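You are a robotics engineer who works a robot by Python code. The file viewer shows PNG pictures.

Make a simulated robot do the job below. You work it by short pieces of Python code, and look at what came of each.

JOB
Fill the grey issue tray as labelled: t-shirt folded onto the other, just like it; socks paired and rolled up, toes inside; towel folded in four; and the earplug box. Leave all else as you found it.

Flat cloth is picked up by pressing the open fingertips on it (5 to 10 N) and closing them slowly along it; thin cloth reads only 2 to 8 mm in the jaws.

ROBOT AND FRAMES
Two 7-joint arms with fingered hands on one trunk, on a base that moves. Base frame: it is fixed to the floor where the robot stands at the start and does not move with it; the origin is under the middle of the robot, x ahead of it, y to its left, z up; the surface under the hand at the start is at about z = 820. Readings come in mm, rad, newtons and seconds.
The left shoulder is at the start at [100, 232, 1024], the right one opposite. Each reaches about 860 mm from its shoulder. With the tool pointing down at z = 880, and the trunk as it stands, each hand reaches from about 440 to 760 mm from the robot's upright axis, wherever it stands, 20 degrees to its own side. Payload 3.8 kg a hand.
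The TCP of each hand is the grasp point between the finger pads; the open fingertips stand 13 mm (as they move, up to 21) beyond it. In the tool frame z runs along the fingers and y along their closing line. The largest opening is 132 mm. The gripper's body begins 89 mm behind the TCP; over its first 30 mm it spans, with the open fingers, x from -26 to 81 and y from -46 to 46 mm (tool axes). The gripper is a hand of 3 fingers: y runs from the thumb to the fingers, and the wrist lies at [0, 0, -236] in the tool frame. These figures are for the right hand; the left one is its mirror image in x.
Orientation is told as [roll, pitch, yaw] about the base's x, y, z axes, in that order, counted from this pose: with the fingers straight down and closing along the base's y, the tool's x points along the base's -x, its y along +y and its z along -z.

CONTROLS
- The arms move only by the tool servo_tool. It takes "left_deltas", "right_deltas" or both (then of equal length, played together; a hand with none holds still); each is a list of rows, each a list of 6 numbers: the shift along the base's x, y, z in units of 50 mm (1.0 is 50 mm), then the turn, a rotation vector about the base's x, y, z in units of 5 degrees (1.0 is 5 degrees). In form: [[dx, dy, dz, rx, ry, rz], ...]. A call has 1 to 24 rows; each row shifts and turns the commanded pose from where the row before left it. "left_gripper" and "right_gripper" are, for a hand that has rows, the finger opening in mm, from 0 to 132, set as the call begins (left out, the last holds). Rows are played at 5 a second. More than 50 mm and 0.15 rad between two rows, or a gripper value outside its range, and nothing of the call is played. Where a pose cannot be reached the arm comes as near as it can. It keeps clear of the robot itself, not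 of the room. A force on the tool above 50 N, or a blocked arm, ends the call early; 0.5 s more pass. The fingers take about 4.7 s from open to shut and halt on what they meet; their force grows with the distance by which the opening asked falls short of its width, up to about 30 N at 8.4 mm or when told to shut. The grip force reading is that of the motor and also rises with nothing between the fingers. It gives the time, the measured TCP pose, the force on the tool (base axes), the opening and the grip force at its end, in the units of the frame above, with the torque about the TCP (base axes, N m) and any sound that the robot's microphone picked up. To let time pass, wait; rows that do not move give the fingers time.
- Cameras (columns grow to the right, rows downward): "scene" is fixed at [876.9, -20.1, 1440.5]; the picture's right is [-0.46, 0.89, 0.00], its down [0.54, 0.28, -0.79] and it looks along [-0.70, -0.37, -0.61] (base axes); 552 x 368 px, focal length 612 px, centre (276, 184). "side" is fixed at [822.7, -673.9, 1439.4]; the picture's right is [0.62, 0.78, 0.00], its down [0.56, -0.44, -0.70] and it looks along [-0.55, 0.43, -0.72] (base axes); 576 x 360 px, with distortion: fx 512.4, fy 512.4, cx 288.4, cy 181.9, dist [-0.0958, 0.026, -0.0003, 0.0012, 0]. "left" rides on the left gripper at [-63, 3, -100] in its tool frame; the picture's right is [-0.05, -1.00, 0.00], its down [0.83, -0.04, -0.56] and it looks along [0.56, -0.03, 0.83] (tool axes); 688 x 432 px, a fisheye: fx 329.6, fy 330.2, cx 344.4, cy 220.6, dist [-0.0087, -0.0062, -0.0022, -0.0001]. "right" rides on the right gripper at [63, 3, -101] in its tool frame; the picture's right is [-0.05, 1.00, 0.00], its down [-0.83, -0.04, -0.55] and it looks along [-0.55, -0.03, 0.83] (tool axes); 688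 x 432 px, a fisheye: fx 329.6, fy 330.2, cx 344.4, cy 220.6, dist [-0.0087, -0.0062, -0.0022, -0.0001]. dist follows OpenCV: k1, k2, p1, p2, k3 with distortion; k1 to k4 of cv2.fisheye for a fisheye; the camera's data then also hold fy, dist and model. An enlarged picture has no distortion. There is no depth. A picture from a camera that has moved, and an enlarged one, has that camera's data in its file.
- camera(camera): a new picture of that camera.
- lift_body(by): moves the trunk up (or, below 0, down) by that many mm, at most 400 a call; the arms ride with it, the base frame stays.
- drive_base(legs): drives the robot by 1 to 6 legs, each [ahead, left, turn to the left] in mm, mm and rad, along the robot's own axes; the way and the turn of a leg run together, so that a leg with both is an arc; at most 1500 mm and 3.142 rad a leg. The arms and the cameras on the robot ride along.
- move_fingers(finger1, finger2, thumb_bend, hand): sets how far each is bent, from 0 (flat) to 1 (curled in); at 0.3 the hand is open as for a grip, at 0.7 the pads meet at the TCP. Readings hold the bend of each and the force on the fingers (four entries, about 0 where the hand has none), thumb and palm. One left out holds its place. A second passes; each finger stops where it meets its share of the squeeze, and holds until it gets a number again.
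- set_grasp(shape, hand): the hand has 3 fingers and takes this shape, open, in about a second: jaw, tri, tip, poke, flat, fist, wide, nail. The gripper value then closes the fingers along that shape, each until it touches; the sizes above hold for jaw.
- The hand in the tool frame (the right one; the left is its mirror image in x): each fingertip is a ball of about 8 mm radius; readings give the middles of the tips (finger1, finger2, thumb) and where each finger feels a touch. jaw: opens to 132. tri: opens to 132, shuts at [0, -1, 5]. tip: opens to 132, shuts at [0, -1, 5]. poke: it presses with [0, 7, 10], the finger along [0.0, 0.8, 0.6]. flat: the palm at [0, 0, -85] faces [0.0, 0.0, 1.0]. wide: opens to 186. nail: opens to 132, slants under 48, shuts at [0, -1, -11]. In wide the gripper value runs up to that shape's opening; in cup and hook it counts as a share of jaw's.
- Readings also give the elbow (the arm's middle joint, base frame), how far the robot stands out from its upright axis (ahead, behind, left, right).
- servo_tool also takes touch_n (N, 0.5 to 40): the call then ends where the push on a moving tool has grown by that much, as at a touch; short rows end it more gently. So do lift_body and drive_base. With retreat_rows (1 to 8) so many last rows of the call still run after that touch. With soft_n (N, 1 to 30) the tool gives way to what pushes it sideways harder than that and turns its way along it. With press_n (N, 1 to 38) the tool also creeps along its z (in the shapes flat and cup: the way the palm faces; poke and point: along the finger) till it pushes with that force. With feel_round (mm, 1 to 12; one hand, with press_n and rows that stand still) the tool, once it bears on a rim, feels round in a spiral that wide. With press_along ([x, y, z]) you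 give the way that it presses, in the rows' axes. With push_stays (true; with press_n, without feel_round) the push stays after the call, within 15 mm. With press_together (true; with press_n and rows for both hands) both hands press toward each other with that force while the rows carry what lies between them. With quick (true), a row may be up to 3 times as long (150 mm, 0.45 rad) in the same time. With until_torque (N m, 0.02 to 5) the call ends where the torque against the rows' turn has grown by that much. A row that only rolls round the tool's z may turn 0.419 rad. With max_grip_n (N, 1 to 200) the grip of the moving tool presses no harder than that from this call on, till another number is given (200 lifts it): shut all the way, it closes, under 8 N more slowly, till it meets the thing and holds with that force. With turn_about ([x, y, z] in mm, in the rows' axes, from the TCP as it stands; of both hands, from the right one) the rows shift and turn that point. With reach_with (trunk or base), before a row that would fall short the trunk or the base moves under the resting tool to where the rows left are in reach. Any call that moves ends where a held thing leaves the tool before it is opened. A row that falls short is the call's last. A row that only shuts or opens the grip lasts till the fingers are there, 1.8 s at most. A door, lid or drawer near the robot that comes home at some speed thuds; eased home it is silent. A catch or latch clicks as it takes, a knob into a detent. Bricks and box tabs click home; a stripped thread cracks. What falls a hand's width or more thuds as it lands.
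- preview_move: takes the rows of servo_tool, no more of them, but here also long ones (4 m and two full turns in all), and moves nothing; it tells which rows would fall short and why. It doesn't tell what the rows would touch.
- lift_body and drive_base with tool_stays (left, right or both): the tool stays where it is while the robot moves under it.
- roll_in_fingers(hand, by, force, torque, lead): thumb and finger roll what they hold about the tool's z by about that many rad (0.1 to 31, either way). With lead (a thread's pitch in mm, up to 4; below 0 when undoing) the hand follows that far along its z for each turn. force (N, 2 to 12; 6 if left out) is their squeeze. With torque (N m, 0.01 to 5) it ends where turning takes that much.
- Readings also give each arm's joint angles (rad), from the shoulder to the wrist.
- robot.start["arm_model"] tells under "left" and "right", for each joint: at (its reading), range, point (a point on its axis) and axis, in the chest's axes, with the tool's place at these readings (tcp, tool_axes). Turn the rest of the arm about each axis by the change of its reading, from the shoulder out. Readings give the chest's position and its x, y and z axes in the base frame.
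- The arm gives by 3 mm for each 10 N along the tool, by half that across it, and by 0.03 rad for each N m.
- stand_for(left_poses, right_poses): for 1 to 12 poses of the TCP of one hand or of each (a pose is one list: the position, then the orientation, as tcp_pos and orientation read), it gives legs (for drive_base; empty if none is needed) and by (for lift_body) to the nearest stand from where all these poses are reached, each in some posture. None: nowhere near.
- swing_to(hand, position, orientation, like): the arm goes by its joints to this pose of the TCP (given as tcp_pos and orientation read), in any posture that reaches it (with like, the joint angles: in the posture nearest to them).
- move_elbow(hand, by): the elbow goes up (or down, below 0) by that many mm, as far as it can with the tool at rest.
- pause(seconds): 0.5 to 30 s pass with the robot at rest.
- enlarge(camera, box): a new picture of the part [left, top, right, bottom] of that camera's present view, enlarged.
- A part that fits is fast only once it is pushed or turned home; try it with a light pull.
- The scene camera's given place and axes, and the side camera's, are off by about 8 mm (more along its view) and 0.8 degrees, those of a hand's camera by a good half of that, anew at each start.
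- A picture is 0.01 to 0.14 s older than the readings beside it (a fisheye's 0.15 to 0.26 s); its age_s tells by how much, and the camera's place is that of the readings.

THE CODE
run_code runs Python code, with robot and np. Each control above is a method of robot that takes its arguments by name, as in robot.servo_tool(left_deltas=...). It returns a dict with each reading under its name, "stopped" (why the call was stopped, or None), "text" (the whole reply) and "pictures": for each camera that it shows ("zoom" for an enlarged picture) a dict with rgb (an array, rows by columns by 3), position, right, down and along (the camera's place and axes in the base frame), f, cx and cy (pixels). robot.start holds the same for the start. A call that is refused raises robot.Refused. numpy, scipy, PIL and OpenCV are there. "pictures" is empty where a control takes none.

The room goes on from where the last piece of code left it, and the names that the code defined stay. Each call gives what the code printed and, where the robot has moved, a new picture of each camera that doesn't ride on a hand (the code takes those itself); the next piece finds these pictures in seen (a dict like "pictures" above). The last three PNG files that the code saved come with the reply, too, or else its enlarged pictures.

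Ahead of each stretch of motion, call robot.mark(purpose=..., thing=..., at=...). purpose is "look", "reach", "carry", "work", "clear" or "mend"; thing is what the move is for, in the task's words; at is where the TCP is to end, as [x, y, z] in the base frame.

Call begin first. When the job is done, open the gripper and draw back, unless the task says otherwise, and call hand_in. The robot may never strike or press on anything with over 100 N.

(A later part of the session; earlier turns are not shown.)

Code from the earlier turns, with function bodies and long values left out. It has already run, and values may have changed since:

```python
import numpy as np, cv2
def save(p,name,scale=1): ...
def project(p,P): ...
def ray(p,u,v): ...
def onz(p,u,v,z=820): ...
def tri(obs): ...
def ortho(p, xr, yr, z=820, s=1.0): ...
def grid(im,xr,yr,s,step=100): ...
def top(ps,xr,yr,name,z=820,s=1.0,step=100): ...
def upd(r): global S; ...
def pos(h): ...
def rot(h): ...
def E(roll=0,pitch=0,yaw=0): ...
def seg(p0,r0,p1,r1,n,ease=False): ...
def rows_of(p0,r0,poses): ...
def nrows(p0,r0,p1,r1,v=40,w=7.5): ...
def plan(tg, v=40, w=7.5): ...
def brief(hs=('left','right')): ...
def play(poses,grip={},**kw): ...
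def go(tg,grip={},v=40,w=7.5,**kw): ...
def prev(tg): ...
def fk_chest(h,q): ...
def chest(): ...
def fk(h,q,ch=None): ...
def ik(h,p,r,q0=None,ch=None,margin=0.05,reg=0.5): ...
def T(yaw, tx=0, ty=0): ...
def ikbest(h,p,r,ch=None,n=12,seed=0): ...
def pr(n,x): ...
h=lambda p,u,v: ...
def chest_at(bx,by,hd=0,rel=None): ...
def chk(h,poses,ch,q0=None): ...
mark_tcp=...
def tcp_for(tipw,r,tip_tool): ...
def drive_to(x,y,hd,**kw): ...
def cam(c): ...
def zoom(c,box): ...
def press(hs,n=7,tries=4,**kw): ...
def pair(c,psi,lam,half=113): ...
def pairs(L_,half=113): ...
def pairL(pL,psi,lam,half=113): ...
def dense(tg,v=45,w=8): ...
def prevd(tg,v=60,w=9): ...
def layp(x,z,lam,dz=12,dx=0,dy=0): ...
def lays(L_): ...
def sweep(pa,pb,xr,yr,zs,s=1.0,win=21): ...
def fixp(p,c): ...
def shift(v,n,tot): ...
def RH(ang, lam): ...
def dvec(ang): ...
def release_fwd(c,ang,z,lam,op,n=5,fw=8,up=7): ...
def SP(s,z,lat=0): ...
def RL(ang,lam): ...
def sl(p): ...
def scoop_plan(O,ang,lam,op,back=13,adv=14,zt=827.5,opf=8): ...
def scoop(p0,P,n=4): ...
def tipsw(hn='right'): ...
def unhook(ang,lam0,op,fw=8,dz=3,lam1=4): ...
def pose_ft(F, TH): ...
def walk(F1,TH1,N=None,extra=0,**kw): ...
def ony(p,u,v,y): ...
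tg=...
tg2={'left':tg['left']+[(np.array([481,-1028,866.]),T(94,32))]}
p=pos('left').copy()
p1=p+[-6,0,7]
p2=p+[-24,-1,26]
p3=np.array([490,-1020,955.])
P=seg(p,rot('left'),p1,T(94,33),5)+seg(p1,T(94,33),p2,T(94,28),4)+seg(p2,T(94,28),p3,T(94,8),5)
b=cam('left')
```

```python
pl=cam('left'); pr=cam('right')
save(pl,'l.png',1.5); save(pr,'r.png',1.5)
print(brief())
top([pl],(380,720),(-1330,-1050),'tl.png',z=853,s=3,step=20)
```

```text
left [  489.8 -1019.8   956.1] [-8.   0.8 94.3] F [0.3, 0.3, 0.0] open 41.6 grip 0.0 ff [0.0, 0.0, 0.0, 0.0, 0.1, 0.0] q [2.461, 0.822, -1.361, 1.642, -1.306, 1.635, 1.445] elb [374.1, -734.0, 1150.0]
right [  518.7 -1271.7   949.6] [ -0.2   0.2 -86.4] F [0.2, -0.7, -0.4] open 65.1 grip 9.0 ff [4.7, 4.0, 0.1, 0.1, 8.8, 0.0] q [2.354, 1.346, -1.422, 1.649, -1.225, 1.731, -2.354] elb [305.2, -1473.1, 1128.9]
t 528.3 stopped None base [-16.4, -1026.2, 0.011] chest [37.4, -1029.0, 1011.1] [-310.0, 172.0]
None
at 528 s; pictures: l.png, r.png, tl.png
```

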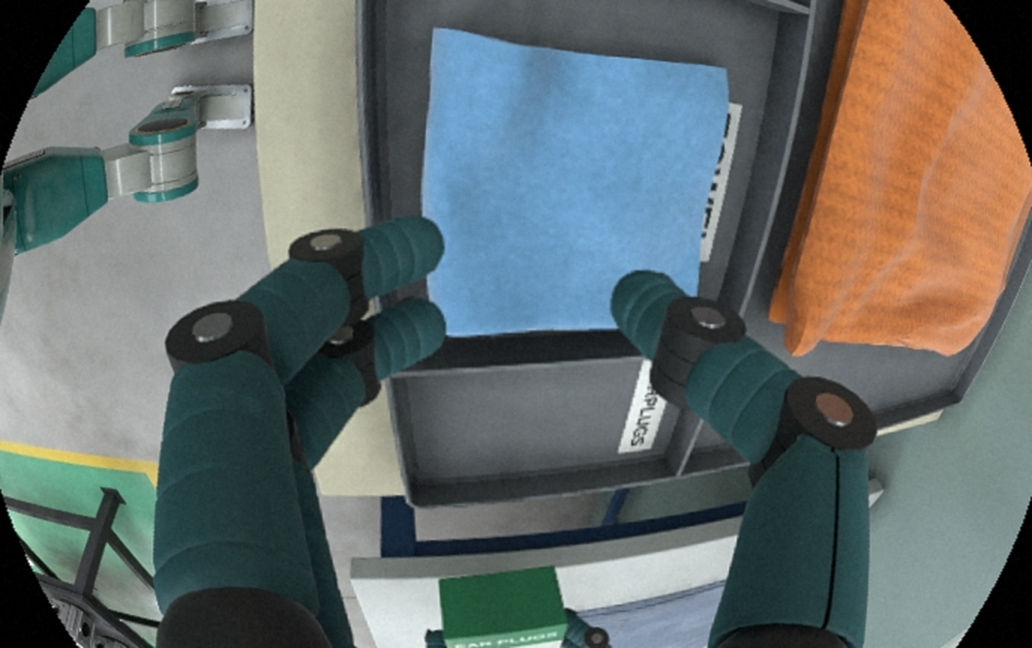

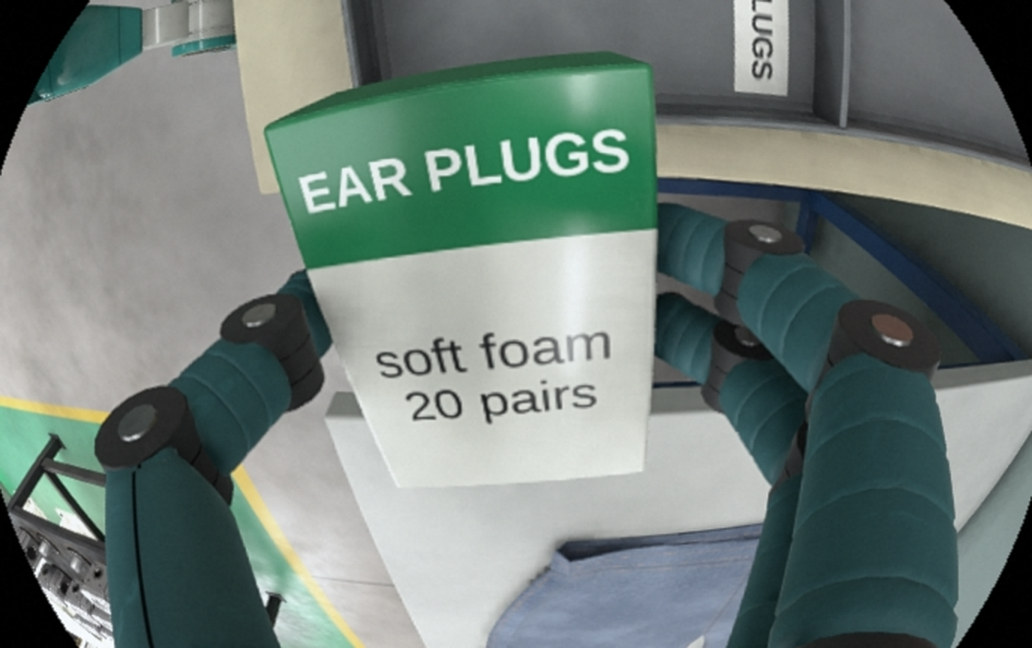

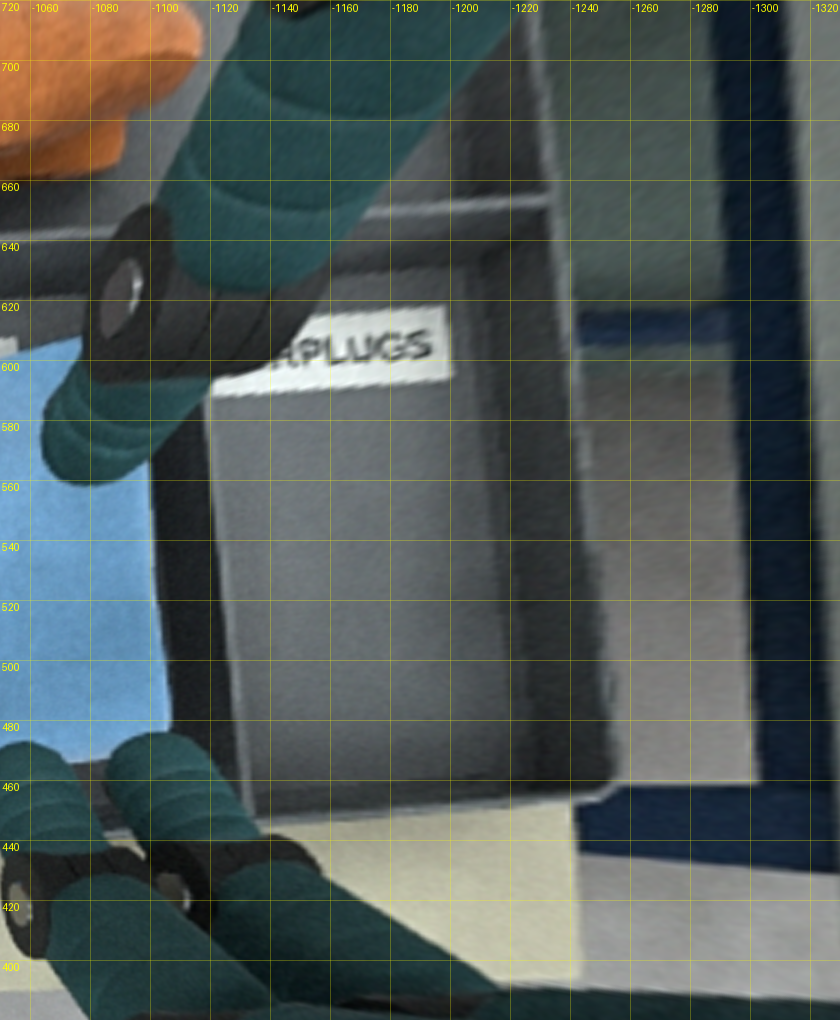

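```python
import inspect
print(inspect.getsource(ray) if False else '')
z1=zoom('right',[150,10,470,350]); save(z1,'z1.png',1)
z2=zoom('left',[240,220,500,432]); save(z2,'z2.png',1)
for z in (z1,z2): print(z['rgb'].shape,z['f'],z['cx'],z['cy'],z['position'],z['along'])
```

```text
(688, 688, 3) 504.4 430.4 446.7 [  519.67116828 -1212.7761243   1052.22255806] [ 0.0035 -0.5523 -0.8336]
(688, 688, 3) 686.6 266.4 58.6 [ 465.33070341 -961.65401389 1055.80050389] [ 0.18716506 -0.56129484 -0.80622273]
at 528 s; pictures: z1.png, z2.png
```

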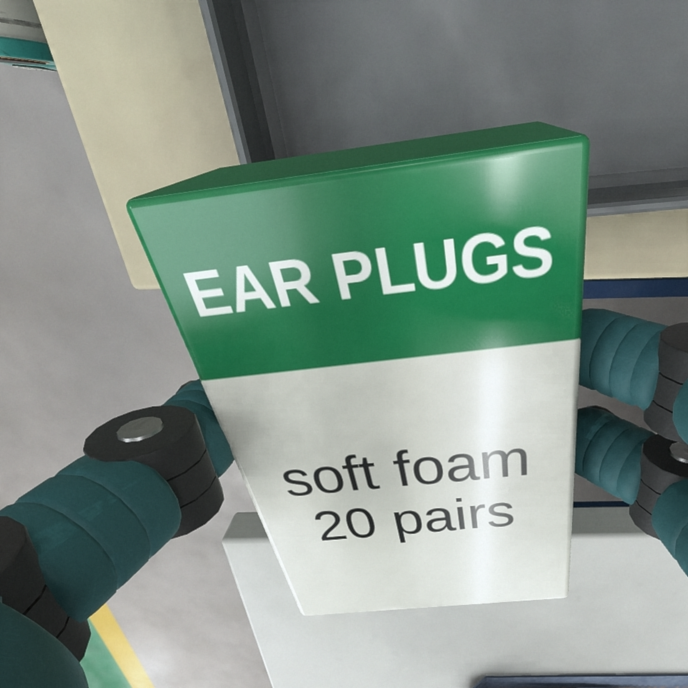

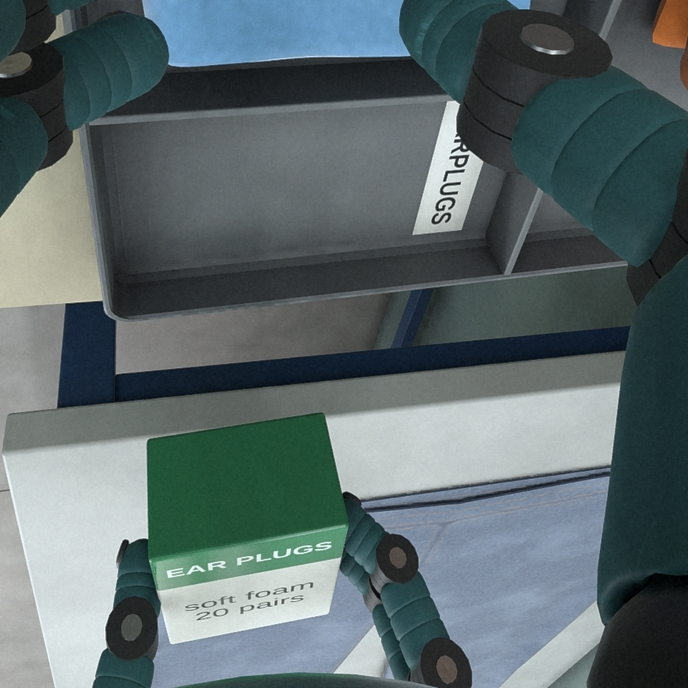

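```python
P={'A':((128,204),(150,564)),'B':((589,137),(347,525)),'C':((566,598),(331,617)),'D':((304,615),(170,644)),'E':((222,168),(147,440)),'F':((540,122),(324,412))}
for k,(a,b) in P.items(): print(k,tri([(z1,*a),(z2,*b)]))
# compartment
for nm,u,v,z in [('div near',92,123,853),('div far',450,98,853),('rim near',130,319,853),('rim far',508,275,853),('floor near',122,276,823),('floor far',486,232,823),('lab1',413,235,823),('lab2',461,231,823),('nearwall',104,300,853)]:
    print(nm,np.round(onz(z2,u,v,z),1))
print(pos('right'))
```

```text
A (array([  473.2612872 , -1224.96984226,   965.87595638]), [0.7826482100435317, 0.782648210043711])
B (array([  541.00625936, -1215.93236543,   964.01733414]), [2.034508294962589, 2.03450829496265])
C (array([  556.4859259 , -1324.54692842,   958.72146775]), [1.6462066012595273, 1.6462066012594372])
D (array([  485.19356653, -1332.318479  ,   958.72608032]), [0.6158590210505464, 0.6158590210504129])
E (array([  473.32173012, -1223.49993456,   926.63784875]), [0.46160926254586193, 0.46160926254579276])
F (array([  540.57763372, -1214.53557078,   926.14928792]), [1.7691847206549833, 1.7691847206549915])
div near [  449.9 -1134.2   853. ]
div far [  589.6 -1119.9   853. ]
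rim near [  465.8 -1257.    853. ]
rim far [  655.6 -1234.3   853. ]
floor near [  461.2 -1263.4   823. ]
floor far [  657.  -1236.2   823. ]
lab1 [  614.6 -1237.2   823. ]
lab2 [  641.7 -1234.9   823. ]
nearwall [  453.7 -1241.5   853. ]
[  518.7 -1271.7   949.6]
at 528 s; pictures: none, as the robot has not moved
```

```python
z3=zoom('right',[420,0,620,160]); save(z3,'z3.png',1)
z4=zoom('left',[370,250,500,380]); save(z4,'z4.png',1)
```

```text
at 528 s; pictures: z3.png, z4.png
```

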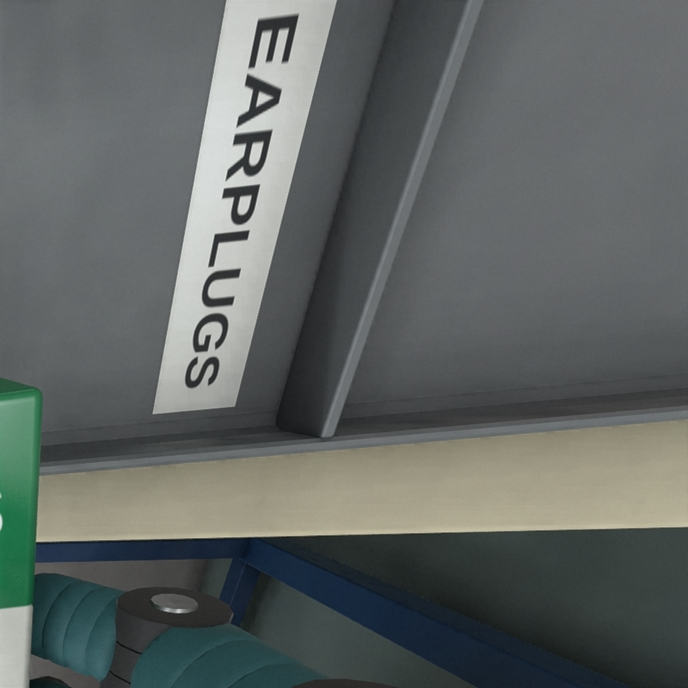

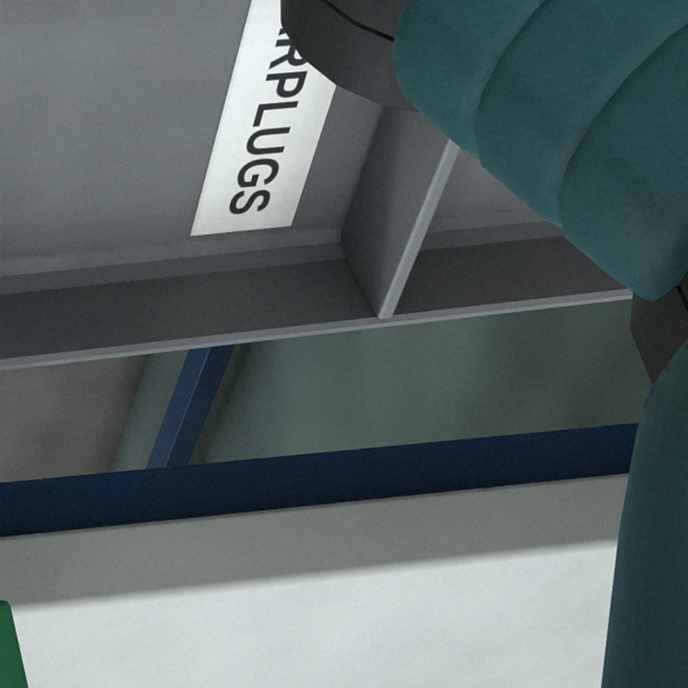

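```python
Q={'lab1':((153,414),(190,236)),'lab2':((236,406),(292,226)),'junction top':((328,436),(385,317)),'junction bottom':((277,427),(341,244))}
for k,(a,b) in Q.items(): print(k,tri([(z3,*a),(z4,*b)]))
for z in (853,858,863):
    print(z,[np.round(onz(z3,u,v,z),1) for u,v in [(40,465),(688,408),(328,436),(478,0)]], [np.round(onz(z1,u,v,z),1) for u,v in [(588,208),(688,201),(207,0),(245,160)]])
```

```text
lab1 (array([  613.40058382, -1226.94238292,   832.86378384]), [4.872275893675956, 4.872275893675827])
lab2 (array([  640.59983844, -1224.12689203,   833.55767255]), [5.413050417153438, 5.413050417153652])
junction top (array([  657.91535067, -1230.65711889,   858.12167334]), [5.845692750361062, 5.8456927503612555])
junction bottom (array([  655.93669313, -1230.20520421,   835.19016363]), [5.854069274625029, 5.854069274624969])
853 [array([  575.9, -1240.5,   853. ]), array([  780.3, -1221.5,   853. ]), array([  669. , -1230.7,   853. ]), array([  660.7, -1139.7,   853. ])] [array([  576.2, -1240.9,   853. ]), array([  611.5, -1238.2,   853. ]), array([  452. , -1185.5,   853. ]), array([  455.4, -1227.1,   853. ])]
858 [array([  574.5, -1239.8,   858. ]), array([  773.8, -1221.3,   858. ]), array([  665.3, -1230.3,   858. ]), array([  657.1, -1141.5,   858. ])] [array([  574.8, -1240.2,   858. ]), array([  609.2, -1237.5,   858. ]), array([  453.7, -1186.2,   858. ]), array([  457. , -1226.7,   858. ])]
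863 [array([  573.1, -1239.1,   863. ]), array([  767.2, -1221.1,   863. ]), array([  661.5, -1229.8,   863. ]), array([  653.6, -1143.4,   863. ])] [array([  573.4, -1239.5,   863. ]), array([  606.9, -1236.9,   863. ]), array([  455.4, -1186.8,   863. ]), array([  458.6, -1226.4,   863. ])]
at 528 s; pictures: none, as the robot has not moved
```

```python
tg={'left':[((455,-930,1005),None)],'right':[((544.5,-1184.3,897),T(271.4))]}
print(prevd(tg))
robot.mark(purpose='carry',thing='earplug box',at=[544.5,-1184.3,855])
go(tg,v=22)
print(brief())
pl=cam('left'); pr=cam('right')
save(pl,'l.png',1.5); save(pr,'r.png',1.5)
```

```text
every row is in reach
True
left [ 454.8 -929.7 1005.3] [-8.2  0.8 94.2] F [0.1, 0.1, -0.3] open 41.6 grip 0.1 ff [0.0, 0.0, 0.0, 0.1, 0.0, 0.1] q [2.51, 1.107, -1.299, 1.845, -1.194, 1.726, 1.405] elb [333.8, -652.1, 1168.0]
right [  544.6 -1183.3   897. ] [  0.2   0.3 -88.6] F [0.3, -0.9, -0.3] open 65.1 grip 8.9 ff [4.7, 4.0, 0.0, 0.1, 8.7, 0.1] q [2.288, 1.108, -1.436, 1.581, -1.292, 1.616, -2.183] elb [355.0, -1416.2, 1110.0]
t 529.8 stopped None base [-16.4, -1026.2, 0.011] chest [37.4, -1028.9, 1010.9] [-310.0, 172.0]
None
at 530 s; pictures: scene, side, l.png, r.png
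```

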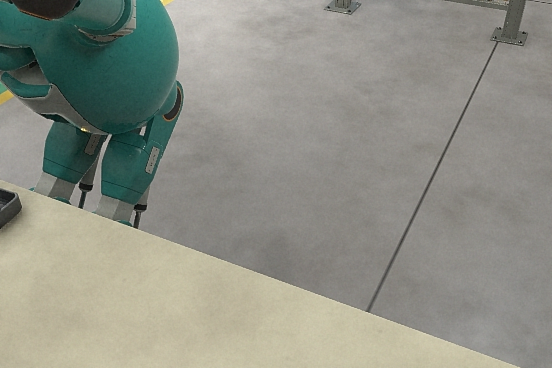

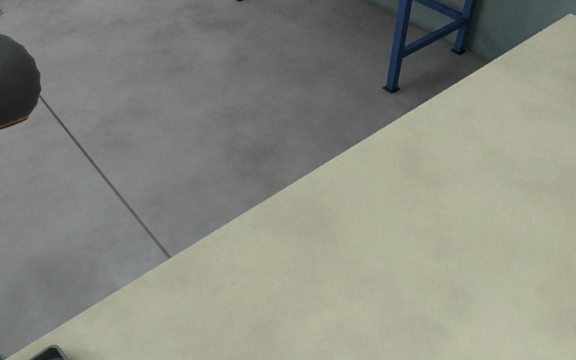

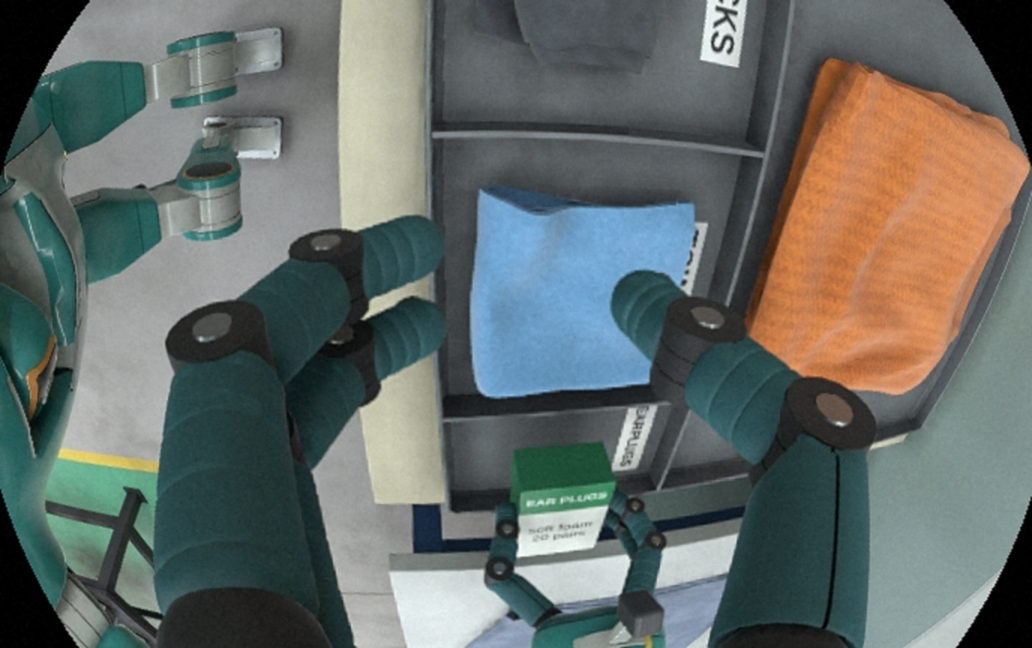

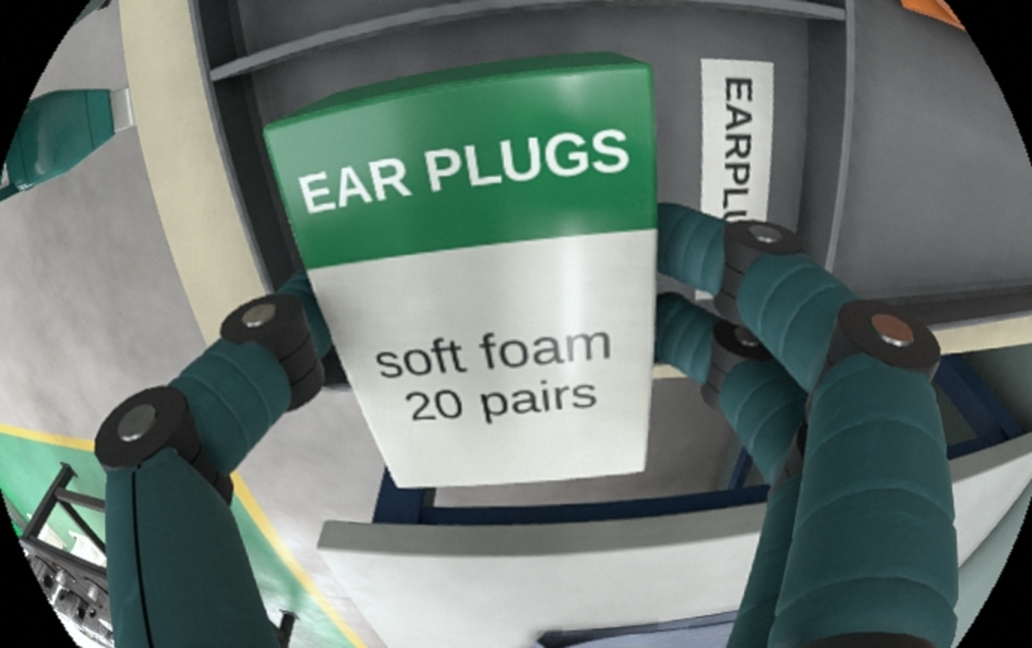

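```python
z5=zoom('right',[120,0,580,300]); save(z5,'z5.png',1)
for nm,u,v,z in [('div near',213,74,858),('div mid',400,20,858),('div far',843,14,858),('E',330,92,874),('F',612,52,874),('A',265,130,912),('B',652,66,912),('C',643,470,912),('D',397,487,912),('outer far',1000,305,858),('outer',660,360,858),('outer near',330,385,858)]:
    print(nm,np.round(onz(pr,u/1.5,v/1.5,z),1))
print(pr['position'])
```

```text
div near [  453.5 -1120.4   858. ]
div mid [  515.9 -1115.7   858. ]
div far [  650.1 -1103.4   858. ]
E [  499.3 -1133.1   874. ]
F [  570.9 -1127.    874. ]
A [  499.2 -1135.7   912. ]
B [  570.9 -1128.5   912. ]
C [  579.8 -1230.4   912. ]
D [  509.8 -1235.8   912. ]
outer far [  795.3 -1210.1   858. ]
outer [  597.6 -1233.    858. ]
outer near [  471.  -1241.8   858. ]
[  547.19395591 -1124.94015121   999.92488289]
at 530 s; pictures: z5.png
```

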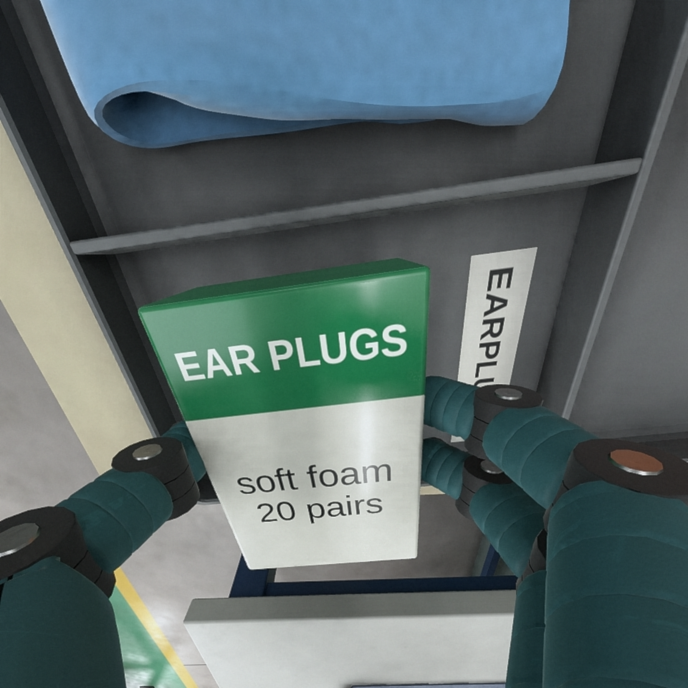

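```python
for z in (853,858):
  print(z)
  for nm,u,v in [('div in',100,252),('div in',250,229),('div in',400,207),('div in',630,174)]:
    print(nm,np.round(onz(z5,u,v,z),1))
for nm,u,v,z in [('E',190,289,874),('F',398,259,874),('A',140,309,912),('B',429,267,912),('C',417,557,912),('D',251,568,912)]:
    print(nm,np.round(onz(z5,u,v,z),1))
z6=zoom('right',[420,170,688,290]); save(z6,'z6.png',1)
z7=zoom('left',[280,250,460,400]); save(z7,'z7.png',1)
```

```text
853
div in [  459.2 -1122.1   853. ]
div in [  518.  -1116.6   853. ]
div in [  573.3 -1111.7   853. ]
div in [  652.3 -1104.9   853. ]
858
div in [  462.2 -1122.2   858. ]
div in [  519.  -1116.9   858. ]
div in [  572.5 -1112.2   858. ]
div in [  648.7 -1105.6   858. ]
E [  498.5 -1134.    874. ]
F [  570.2 -1127.2   874. ]
A [  499.5 -1135.3   912. ]
B [  570.7 -1128.3   912. ]
C [  580.4 -1230.5   912. ]
D [  510.9 -1235.2   912. ]
at 530 s; pictures: z6.png, z7.png
```

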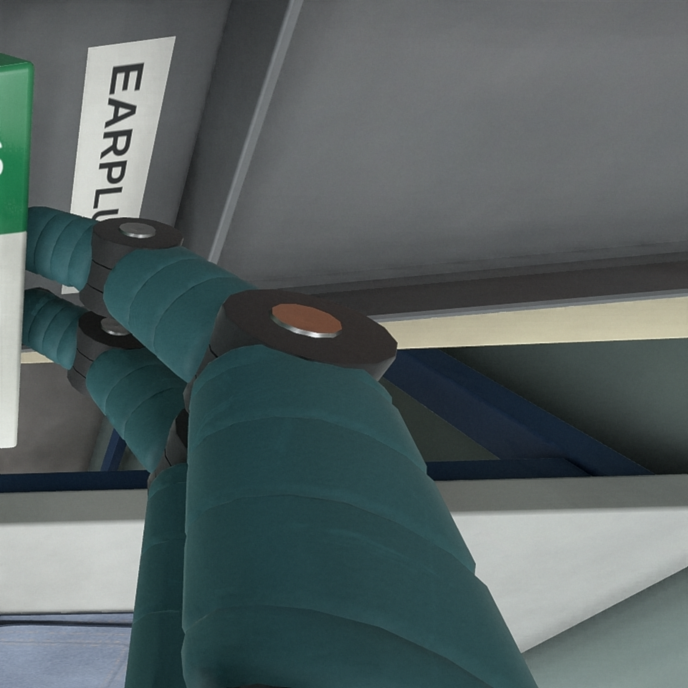

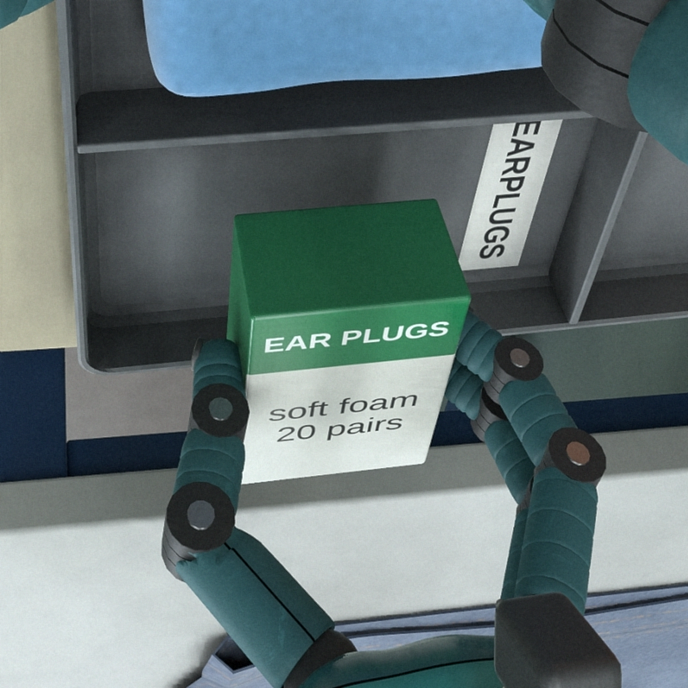

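```python
robot.mark(purpose='carry',thing='earplug box',at=[544,-1177.5,853])
go({'right':[((544,-1177.6,888),None),((544,-1177.6,864),None)]},v=9,touch_n=3)
print(brief(['right']))
if pos('right')[2]<868:
    go({'right':[((544,-1177.6,848),None)]},v=2.5,touch_n=2.5)
    print(brief(['right']))
pl=cam('left'); pr=cam('right')
save(pr,'r.png',1.5)
z7=zoom('left',[280,230,460,380]); save(z7,'z7.png',1)
```

```text
right [  544.1 -1178.5   863.7] [  0.    0.2 -88.6] F [0.3, -0.7, -0.3] open 65.1 grip 9.1 ff [4.3, 4.4, 0.0, 0.0, 8.8, 0.0] q [2.248, 1.094, -1.468, 1.609, -1.321, 1.552, -2.164] elb [360.0, -1414.9, 1098.1]
t 531.5 stopped None base [-16.4, -1026.2, 0.011] chest [37.5, -1028.9, 1010.6] [-310.0, 172.0]
None
STOPPED stopped in row 7 (right hand): the force on the tool changed by as much as was asked; the commanded pose now lies on the row's line, as far along as the tool got
right [  544.5 -1177.8   855.1] [  0.    0.2 -88.5] F [0.5, -0.9, 0.9] open 65.1 grip 8.9 ff [4.2, 4.6, 0.0, 0.0, 8.6, 0.1] q [2.232, 1.091, -1.47, 1.613, -1.332, 1.538, -2.161] elb [360.9, -1415.0, 1093.9]
t 533.4 stopped stopped in row 7 (right hand): the force on the tool changed by as much as was asked; the commanded pose now lies on the row's line, as far along as the tool got base [-16.4, -1026.2, 0.011] chest [37.4, -1028.9, 1010.6] [-310.0, 172.0]
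None
at 533 s; pictures: scene, side, r.png, z7.png
```

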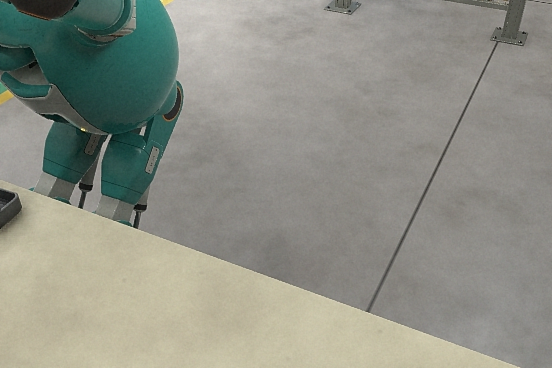

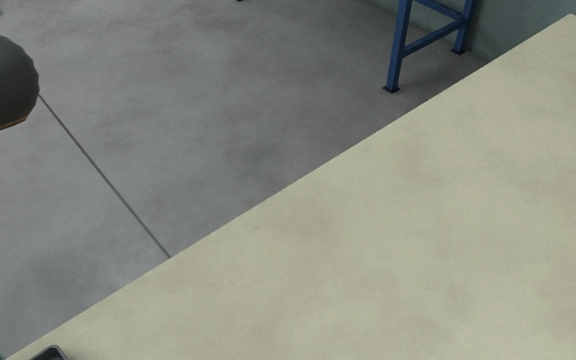

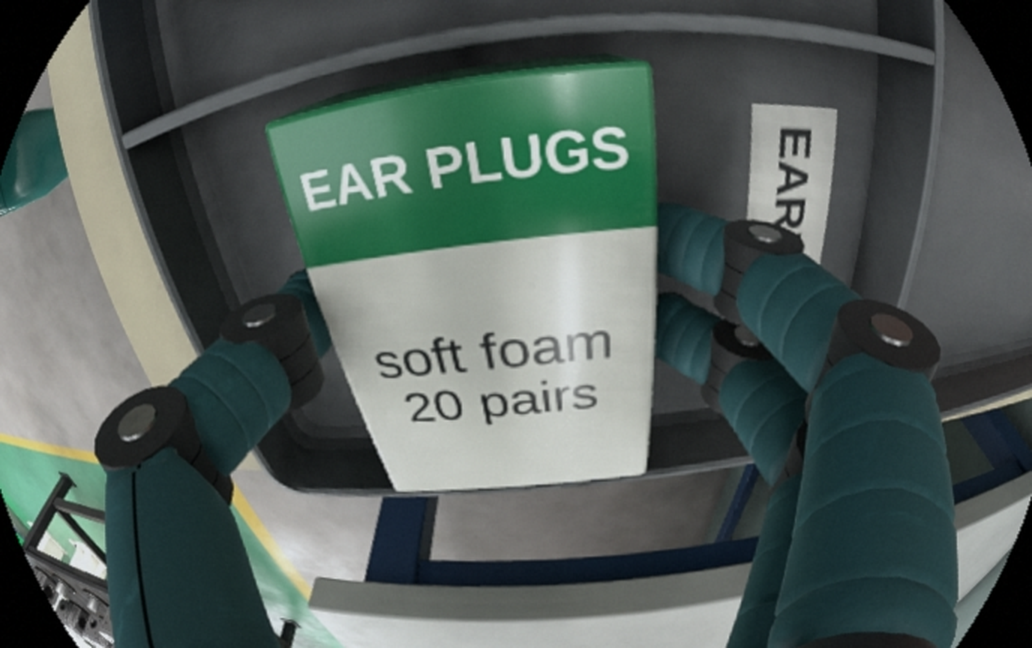

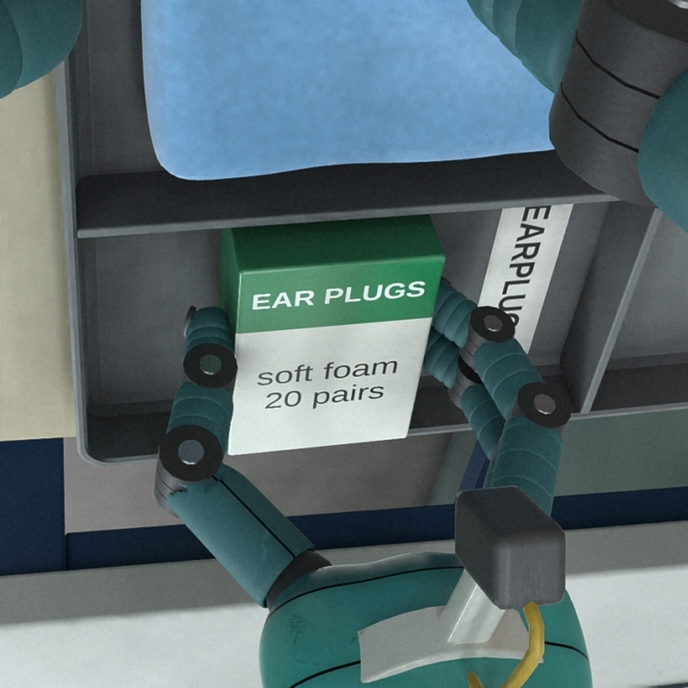

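```python
robot.mark(purpose='clear',thing='earplug box',at=[500,-1180,1005])
r=robot.servo_tool(right_deltas=[[0]*6]*4,right_gripper=88,max_grip_n=200); upd(r)
print(brief(['right']))
if r['right_opening'] if False else True:
    pass
```

```text
right [  544.6 -1177.9   854.8] [  0.1   0.2 -88.5] F [0.1, -0.6, -0.1] open 87.2 grip 0.1 ff [0.0, 0.1, 0.0, 0.1, 0.1, 0.1] q [2.232, 1.093, -1.47, 1.614, -1.333, 1.536, -2.161] elb [360.9, -1415.0, 1093.9]
t 535.3 stopped None base [-16.4, -1026.2, 0.011] chest [37.5, -1028.9, 1010.6] [-310.0, 172.0]
None
at 535 s; pictures: scene, side
```

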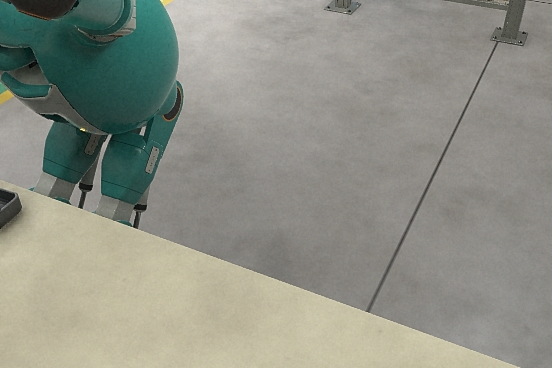

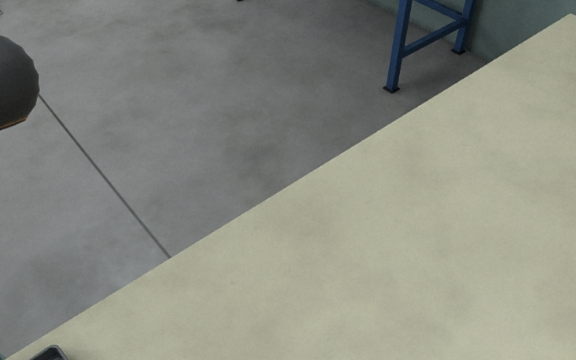

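```python
tg={'right':[((543,-1177.8,905),None),((480,-1190,1005),None)]}
print(prevd(tg))
go(tg,v=24)
print(brief())
pl=cam('left'); pr=cam('right')
save(pl,'l.png',1.5); save(pr,'r.png',1.5)
top([pl],(380,920),(-1290,-660),'tl.png',z=836,s=1.6,step=50)
```

```text
every row is in reach
True
left [ 455.3 -929.3 1004.6] [-8.1  0.5 94.2] F [0.6, 0.1, -0.2] open 41.6 grip 0.0 ff [0.0, 0.0, 0.0, 0.1, 0.0, 0.0] q [2.51, 1.103, -1.302, 1.841, -1.194, 1.728, 1.403] elb [334.0, -653.1, 1167.8]
right [  479.4 -1190.1  1004.8] [  0.1   0.2 -88.6] F [0.3, -0.6, -0.2] open 87.2 grip 0.0 ff [0.0, 0.0, 0.1, 0.1, 0.0, 0.0] q [2.466, 1.204, -1.339, 1.691, -1.127, 1.813, -2.07] elb [324.0, -1433.2, 1156.0]
t 537.4 stopped None base [-16.4, -1026.2, 0.011] chest [37.4, -1028.9, 1011.3] [-310.0, 172.0]
None
at 537 s; pictures: scene, side, l.png, r.png, tl.png
```

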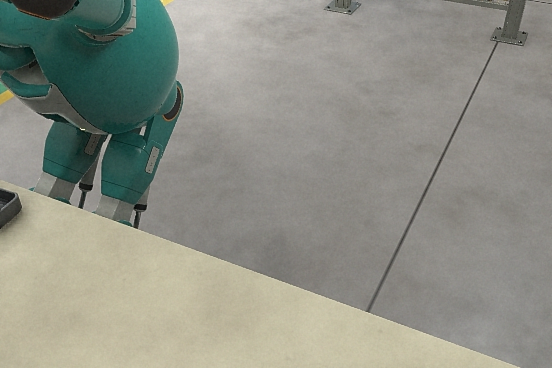

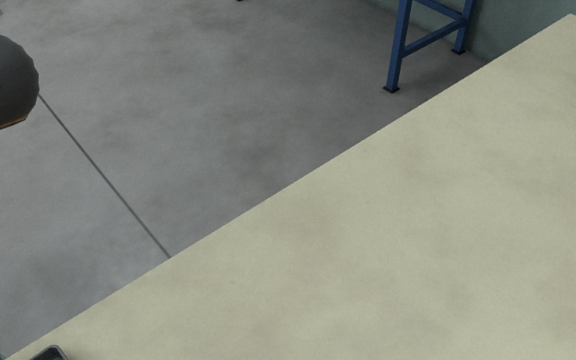

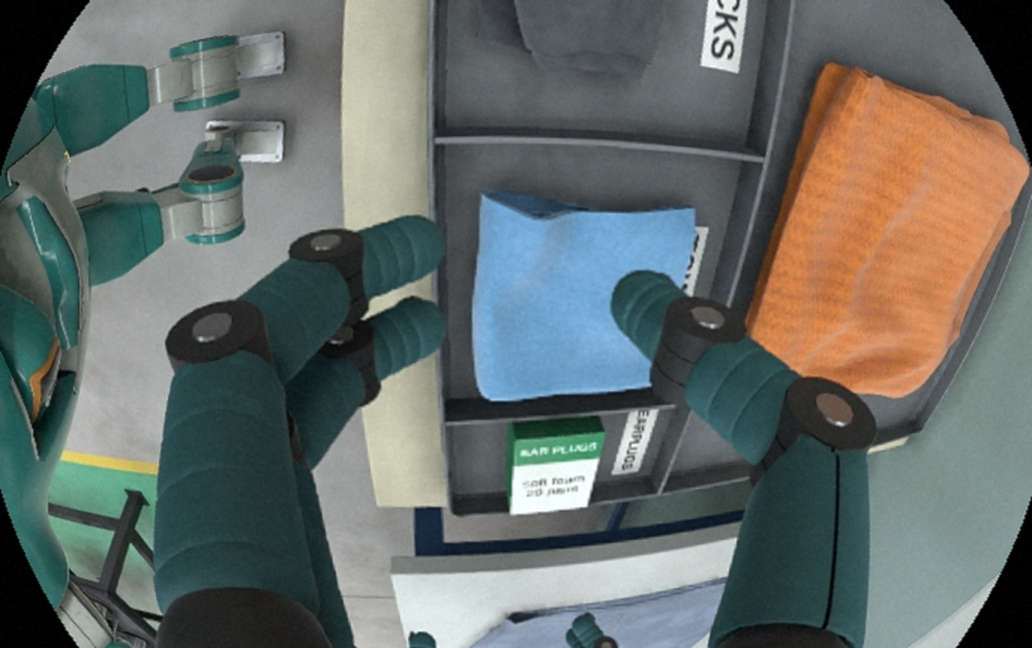

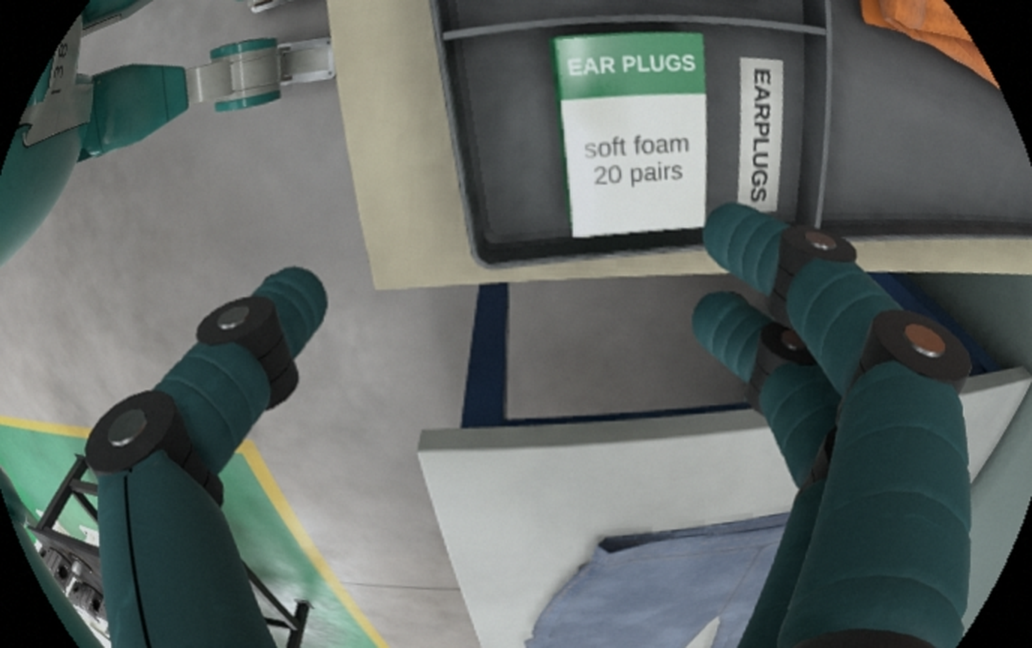

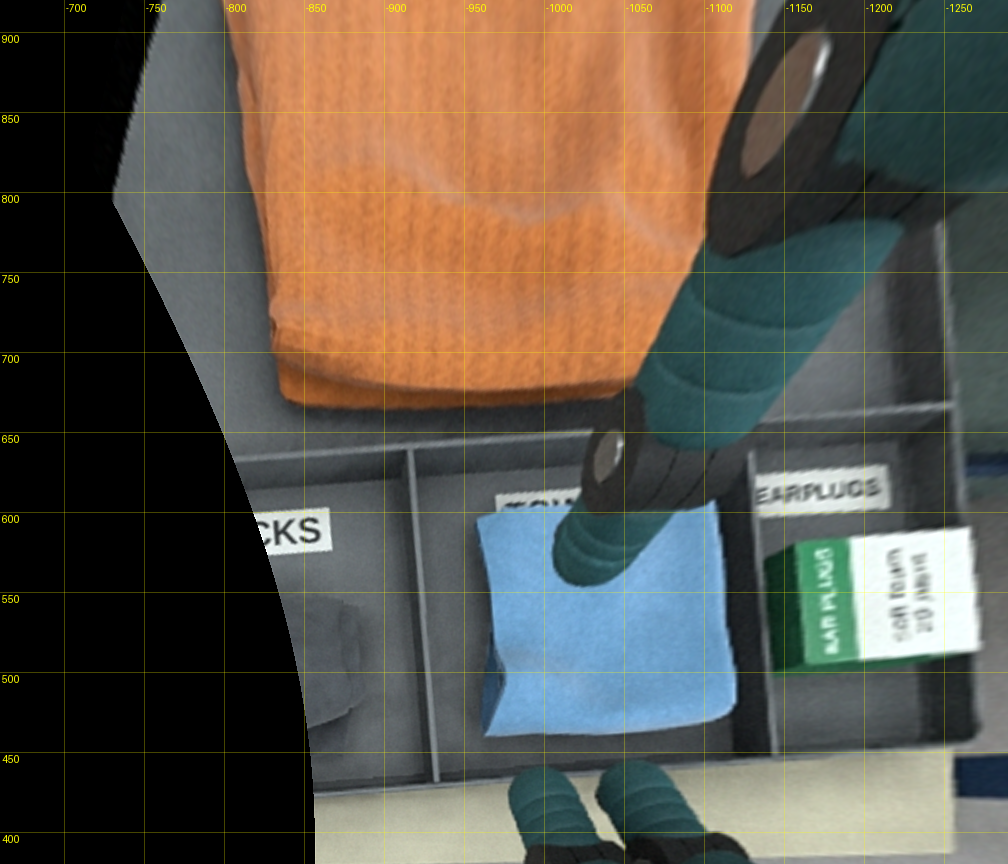

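```python
za=zoom('left',[270,0,520,130]); save(za,'za.png',1)
zb=zoom('left',[290,90,500,290]); save(zb,'zb.png',1)
zc=zoom('left',[470,20,688,290]); save(zc,'zc.png',1)
```

```text
at 537 s; pictures: za.png, zb.png, zc.png
```

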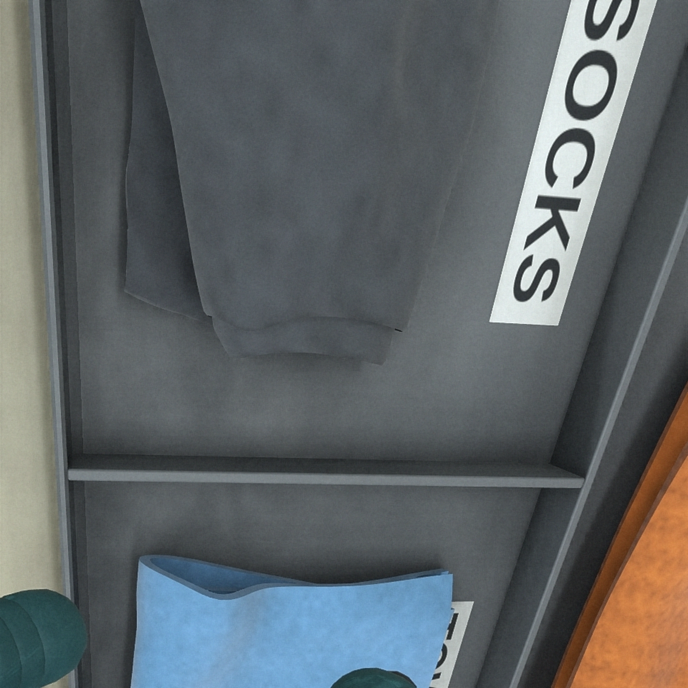

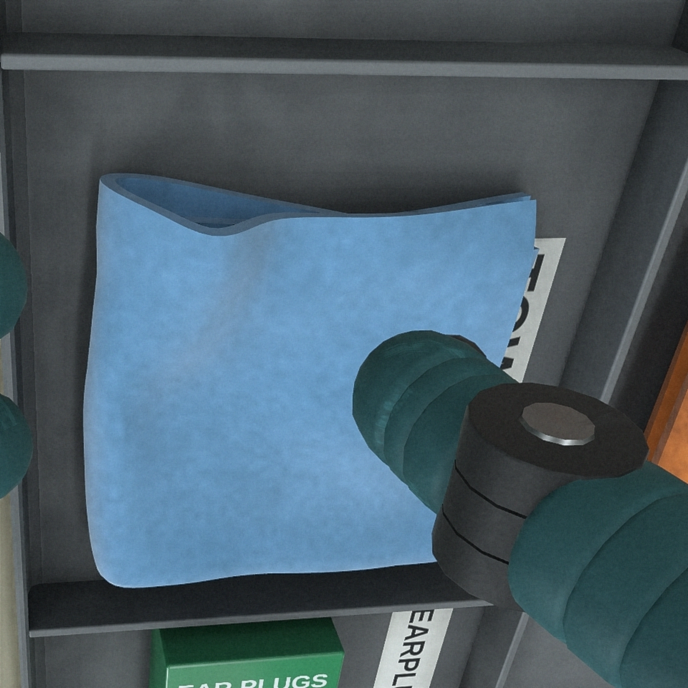

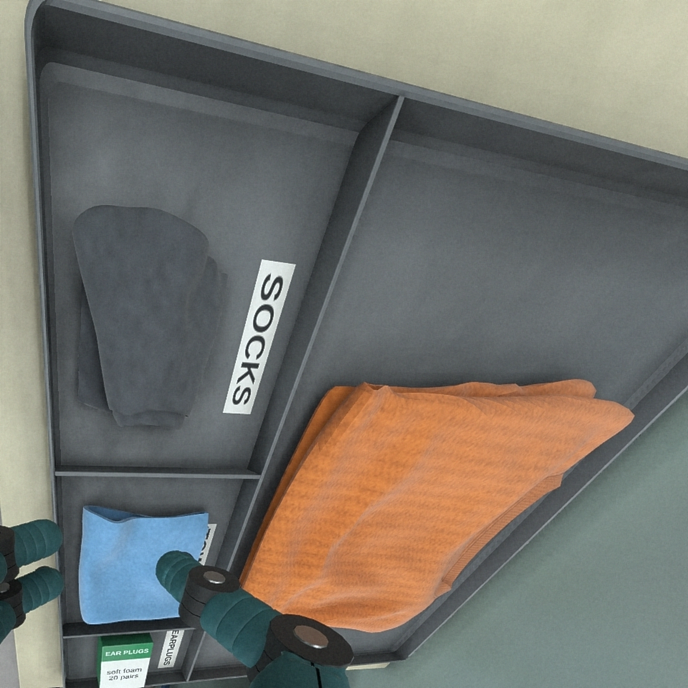

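Request:
hand_in()

```text
Handed in.
```

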